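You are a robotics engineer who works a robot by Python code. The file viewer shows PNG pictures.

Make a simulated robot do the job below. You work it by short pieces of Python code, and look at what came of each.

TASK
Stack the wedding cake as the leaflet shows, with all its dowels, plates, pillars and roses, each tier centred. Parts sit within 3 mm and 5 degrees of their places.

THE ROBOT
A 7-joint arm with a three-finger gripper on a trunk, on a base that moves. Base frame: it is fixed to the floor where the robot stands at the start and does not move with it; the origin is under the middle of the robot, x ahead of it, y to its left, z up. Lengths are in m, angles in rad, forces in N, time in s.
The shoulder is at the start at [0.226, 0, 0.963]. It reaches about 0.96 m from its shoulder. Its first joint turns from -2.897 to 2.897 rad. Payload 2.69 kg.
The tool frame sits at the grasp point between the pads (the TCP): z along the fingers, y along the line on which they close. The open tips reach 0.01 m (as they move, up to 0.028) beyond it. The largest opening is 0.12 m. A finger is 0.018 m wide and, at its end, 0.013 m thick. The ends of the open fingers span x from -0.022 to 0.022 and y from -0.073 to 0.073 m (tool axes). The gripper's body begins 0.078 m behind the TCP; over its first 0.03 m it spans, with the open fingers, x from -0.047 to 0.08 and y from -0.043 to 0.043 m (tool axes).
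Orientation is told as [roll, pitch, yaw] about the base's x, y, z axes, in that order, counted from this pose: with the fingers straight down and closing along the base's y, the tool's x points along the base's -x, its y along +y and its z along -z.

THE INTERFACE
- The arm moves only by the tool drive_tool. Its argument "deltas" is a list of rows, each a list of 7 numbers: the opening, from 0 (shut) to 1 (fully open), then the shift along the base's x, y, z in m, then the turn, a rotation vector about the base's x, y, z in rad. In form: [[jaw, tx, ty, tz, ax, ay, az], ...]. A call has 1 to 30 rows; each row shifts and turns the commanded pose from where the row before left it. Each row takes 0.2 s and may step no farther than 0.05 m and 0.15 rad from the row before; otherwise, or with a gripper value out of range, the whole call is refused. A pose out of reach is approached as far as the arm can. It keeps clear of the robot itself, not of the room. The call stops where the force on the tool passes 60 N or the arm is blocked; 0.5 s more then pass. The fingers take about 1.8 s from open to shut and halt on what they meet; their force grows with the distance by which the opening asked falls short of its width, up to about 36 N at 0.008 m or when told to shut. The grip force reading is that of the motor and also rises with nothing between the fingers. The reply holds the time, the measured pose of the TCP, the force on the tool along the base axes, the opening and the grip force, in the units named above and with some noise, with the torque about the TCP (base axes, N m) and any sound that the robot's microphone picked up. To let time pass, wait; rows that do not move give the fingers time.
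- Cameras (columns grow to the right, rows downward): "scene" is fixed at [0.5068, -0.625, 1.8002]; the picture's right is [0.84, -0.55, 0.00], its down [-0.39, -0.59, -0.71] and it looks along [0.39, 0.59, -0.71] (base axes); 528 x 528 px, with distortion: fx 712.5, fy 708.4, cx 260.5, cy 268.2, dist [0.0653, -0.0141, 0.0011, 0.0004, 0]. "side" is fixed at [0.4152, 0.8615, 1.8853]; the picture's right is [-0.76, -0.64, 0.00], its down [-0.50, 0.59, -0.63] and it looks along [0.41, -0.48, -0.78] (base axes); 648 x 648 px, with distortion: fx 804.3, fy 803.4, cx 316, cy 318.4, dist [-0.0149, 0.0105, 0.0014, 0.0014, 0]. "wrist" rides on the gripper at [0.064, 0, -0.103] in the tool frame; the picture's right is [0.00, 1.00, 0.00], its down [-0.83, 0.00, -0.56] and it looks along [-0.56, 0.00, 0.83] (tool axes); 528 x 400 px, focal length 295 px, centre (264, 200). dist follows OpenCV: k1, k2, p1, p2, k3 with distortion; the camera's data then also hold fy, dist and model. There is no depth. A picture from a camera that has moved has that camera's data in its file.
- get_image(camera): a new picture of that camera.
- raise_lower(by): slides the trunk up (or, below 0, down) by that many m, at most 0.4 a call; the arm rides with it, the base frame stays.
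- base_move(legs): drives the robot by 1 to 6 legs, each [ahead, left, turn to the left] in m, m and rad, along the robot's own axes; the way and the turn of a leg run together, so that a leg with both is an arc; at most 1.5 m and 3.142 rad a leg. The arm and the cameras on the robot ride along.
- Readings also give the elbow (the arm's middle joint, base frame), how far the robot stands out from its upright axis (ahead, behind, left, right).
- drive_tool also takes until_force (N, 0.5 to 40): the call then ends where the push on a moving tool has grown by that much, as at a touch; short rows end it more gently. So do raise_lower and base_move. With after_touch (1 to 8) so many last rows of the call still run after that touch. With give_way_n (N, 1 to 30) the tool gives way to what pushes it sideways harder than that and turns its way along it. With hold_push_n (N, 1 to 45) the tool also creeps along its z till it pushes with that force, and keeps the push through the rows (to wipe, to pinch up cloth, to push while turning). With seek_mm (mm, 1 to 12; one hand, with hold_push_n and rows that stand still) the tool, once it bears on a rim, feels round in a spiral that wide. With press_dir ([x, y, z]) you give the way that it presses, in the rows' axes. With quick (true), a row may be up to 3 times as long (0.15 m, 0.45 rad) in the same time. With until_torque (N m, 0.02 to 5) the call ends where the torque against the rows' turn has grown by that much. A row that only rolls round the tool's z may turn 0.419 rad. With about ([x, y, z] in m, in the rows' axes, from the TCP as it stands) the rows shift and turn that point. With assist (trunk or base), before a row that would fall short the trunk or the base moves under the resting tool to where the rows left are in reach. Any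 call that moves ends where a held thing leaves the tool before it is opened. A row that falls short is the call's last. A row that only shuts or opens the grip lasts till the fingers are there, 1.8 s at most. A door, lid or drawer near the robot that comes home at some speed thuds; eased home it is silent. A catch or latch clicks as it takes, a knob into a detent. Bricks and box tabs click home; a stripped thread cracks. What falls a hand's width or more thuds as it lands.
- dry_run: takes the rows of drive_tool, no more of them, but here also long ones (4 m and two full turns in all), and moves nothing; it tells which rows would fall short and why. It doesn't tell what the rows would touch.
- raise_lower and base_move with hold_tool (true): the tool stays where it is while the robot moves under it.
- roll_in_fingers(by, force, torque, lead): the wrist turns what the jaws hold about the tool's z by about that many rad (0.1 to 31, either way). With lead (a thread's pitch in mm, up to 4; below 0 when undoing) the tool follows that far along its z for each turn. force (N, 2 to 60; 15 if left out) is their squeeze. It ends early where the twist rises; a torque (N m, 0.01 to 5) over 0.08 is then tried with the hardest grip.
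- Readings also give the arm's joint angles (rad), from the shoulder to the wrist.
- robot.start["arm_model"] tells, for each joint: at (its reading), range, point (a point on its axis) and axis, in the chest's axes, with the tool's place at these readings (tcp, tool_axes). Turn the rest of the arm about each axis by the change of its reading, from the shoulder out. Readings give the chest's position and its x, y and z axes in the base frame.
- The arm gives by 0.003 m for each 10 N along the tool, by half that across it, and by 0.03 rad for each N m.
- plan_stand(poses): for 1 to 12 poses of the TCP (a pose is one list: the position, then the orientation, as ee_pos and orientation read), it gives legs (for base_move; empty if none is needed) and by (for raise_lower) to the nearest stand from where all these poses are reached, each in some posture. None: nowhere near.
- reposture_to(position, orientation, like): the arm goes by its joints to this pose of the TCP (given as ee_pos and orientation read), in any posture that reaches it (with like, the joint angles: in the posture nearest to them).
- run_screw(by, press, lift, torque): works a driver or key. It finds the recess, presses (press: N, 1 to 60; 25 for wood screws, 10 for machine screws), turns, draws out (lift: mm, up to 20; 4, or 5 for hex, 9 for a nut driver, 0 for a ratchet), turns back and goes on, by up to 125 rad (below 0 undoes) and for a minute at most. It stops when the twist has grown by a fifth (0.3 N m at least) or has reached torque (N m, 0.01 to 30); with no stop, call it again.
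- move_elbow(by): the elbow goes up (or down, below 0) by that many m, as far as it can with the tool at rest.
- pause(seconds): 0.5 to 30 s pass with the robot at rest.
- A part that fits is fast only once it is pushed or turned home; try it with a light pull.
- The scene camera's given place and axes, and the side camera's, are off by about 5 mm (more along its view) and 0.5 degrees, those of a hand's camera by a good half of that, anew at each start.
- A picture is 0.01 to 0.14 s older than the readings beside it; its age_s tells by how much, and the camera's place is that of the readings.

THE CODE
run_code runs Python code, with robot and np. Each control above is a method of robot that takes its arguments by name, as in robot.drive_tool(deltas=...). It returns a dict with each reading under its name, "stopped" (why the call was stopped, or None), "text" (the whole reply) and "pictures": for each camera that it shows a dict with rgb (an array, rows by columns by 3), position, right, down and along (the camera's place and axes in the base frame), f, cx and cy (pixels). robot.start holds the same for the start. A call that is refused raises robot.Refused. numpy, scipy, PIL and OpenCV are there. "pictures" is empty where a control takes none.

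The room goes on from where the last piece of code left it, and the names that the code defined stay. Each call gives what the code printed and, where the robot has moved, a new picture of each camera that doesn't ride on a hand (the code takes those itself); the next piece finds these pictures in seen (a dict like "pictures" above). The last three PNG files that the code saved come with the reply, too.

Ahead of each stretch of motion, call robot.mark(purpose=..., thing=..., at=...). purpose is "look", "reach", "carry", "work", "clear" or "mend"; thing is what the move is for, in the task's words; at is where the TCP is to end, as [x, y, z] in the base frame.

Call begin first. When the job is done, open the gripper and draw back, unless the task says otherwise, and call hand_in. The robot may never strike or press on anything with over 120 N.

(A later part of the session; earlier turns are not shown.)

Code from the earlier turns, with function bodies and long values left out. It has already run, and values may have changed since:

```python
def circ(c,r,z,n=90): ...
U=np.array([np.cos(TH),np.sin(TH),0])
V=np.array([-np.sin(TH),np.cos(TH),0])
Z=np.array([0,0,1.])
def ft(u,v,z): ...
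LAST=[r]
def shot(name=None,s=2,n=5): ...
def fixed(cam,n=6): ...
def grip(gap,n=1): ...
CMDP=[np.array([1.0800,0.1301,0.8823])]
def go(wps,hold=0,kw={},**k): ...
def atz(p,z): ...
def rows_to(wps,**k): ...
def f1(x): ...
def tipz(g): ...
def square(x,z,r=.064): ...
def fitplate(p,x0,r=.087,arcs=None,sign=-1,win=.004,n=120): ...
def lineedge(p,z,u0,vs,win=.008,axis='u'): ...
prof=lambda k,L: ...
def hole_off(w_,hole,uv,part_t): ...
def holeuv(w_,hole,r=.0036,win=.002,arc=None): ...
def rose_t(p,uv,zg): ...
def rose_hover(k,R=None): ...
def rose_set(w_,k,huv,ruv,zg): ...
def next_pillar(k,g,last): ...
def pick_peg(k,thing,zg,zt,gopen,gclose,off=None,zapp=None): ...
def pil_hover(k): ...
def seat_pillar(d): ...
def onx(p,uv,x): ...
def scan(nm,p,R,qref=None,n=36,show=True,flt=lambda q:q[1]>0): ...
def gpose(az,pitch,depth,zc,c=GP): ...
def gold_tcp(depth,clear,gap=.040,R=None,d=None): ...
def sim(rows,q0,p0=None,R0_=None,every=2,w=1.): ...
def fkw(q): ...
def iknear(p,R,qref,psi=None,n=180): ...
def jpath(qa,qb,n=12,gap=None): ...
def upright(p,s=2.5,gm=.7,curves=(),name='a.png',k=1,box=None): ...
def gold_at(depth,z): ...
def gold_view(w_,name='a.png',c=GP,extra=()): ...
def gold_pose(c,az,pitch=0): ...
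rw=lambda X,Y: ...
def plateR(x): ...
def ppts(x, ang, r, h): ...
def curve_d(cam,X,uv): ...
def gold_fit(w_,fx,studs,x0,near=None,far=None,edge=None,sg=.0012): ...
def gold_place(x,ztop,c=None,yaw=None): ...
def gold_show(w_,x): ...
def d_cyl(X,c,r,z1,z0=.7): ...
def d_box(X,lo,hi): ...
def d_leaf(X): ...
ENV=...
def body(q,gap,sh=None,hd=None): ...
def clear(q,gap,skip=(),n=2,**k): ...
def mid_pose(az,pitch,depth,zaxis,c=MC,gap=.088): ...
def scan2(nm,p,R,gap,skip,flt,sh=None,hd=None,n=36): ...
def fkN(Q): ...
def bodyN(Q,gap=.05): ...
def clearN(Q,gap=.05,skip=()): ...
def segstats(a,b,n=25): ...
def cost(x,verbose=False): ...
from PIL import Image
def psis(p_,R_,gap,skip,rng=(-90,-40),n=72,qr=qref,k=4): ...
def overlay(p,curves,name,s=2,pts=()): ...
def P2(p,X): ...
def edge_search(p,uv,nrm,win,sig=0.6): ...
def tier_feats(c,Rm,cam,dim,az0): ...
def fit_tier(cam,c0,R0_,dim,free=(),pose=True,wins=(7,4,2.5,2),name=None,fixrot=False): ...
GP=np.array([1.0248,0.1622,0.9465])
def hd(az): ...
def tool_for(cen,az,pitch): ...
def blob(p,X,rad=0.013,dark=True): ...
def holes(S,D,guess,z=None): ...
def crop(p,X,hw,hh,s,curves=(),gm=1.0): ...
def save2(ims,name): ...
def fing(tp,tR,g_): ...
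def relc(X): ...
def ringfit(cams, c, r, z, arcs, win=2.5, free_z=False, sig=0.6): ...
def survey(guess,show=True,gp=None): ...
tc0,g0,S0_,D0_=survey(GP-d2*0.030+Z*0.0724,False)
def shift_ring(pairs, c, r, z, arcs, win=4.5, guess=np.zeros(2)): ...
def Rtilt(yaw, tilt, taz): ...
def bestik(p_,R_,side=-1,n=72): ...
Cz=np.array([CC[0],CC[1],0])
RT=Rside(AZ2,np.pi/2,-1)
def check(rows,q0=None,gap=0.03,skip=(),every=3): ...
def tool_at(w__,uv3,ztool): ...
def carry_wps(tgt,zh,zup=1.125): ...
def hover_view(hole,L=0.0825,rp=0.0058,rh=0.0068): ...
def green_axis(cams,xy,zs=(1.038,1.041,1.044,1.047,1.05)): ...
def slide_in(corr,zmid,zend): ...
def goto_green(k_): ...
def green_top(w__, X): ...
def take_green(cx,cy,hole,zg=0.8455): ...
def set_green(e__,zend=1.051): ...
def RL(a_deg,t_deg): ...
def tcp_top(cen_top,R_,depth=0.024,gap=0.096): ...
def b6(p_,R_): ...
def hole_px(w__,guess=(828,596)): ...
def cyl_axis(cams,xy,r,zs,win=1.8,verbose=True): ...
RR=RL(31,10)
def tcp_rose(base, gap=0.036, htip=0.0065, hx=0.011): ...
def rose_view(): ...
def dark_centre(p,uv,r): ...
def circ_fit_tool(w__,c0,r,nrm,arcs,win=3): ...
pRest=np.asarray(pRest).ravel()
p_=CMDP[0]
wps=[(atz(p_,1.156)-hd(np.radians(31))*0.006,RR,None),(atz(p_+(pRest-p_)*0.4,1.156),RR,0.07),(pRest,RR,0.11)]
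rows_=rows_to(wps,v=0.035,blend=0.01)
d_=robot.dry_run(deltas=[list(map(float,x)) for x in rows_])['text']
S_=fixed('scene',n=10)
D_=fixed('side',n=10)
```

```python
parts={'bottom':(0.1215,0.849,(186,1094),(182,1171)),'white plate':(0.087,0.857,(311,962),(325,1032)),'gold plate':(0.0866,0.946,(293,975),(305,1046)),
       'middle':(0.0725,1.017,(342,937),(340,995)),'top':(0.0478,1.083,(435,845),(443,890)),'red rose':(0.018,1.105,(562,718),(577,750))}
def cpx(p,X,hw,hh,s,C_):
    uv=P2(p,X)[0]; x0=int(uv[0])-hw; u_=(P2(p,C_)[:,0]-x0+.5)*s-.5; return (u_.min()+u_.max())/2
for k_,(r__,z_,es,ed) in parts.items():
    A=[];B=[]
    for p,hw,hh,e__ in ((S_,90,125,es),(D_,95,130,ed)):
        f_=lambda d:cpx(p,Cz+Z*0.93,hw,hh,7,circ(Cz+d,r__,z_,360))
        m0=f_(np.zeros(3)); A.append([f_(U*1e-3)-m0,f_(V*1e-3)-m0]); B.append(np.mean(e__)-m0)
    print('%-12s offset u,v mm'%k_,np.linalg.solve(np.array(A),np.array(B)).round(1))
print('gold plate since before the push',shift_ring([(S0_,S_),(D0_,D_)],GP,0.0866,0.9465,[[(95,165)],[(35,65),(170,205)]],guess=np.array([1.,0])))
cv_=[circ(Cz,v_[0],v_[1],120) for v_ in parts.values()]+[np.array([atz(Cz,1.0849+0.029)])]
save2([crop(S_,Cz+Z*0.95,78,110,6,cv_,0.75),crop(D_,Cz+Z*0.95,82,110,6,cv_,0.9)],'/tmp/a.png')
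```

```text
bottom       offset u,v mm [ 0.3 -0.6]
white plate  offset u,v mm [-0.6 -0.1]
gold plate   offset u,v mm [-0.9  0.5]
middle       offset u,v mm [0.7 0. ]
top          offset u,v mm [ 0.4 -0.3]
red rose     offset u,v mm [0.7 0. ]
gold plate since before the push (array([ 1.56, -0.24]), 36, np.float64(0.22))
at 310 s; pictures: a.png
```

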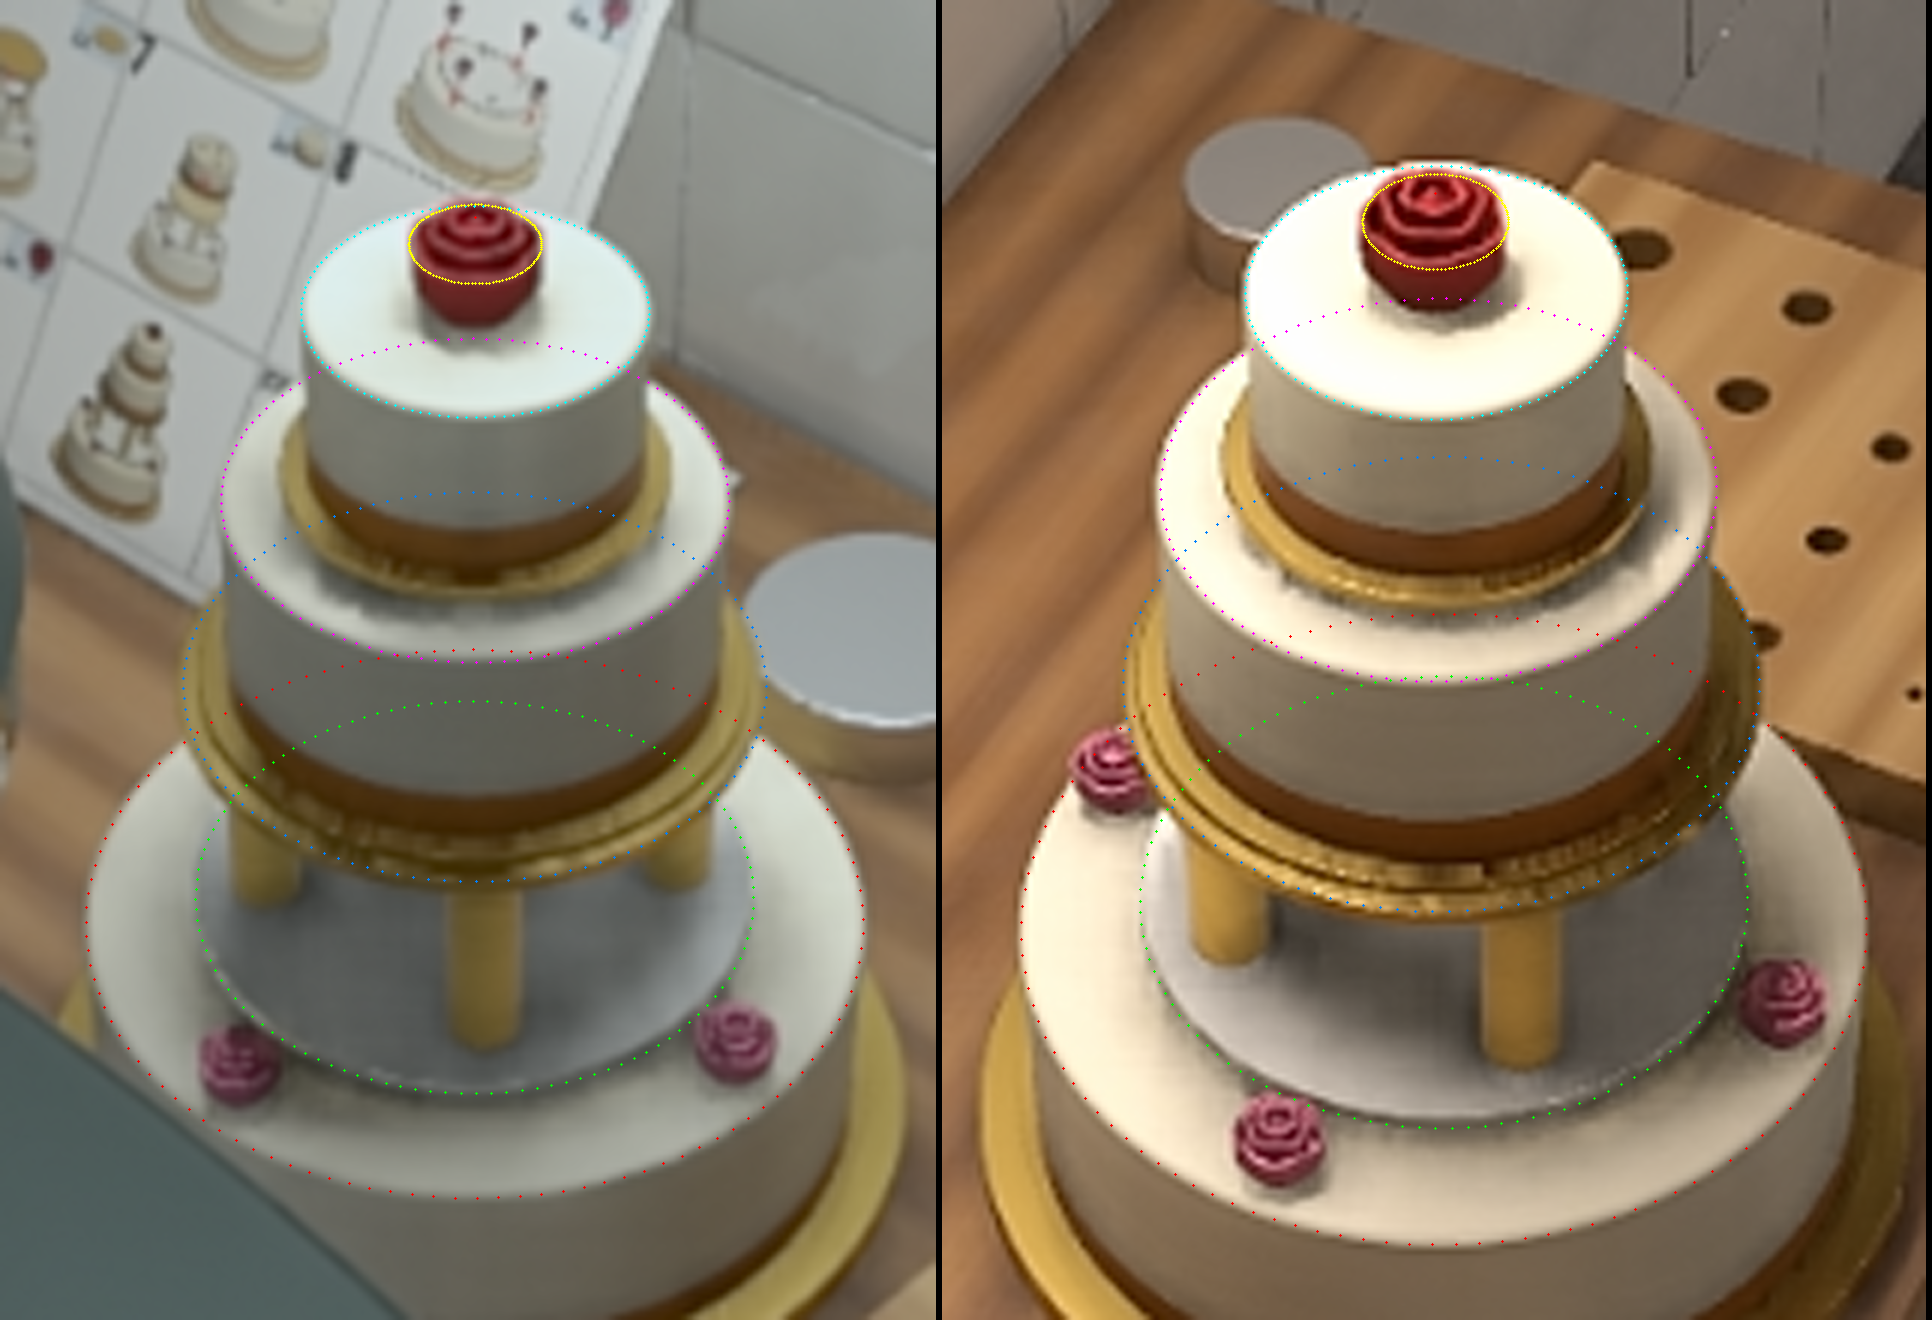

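Request:
hand_in()

```text
Handed in.
```

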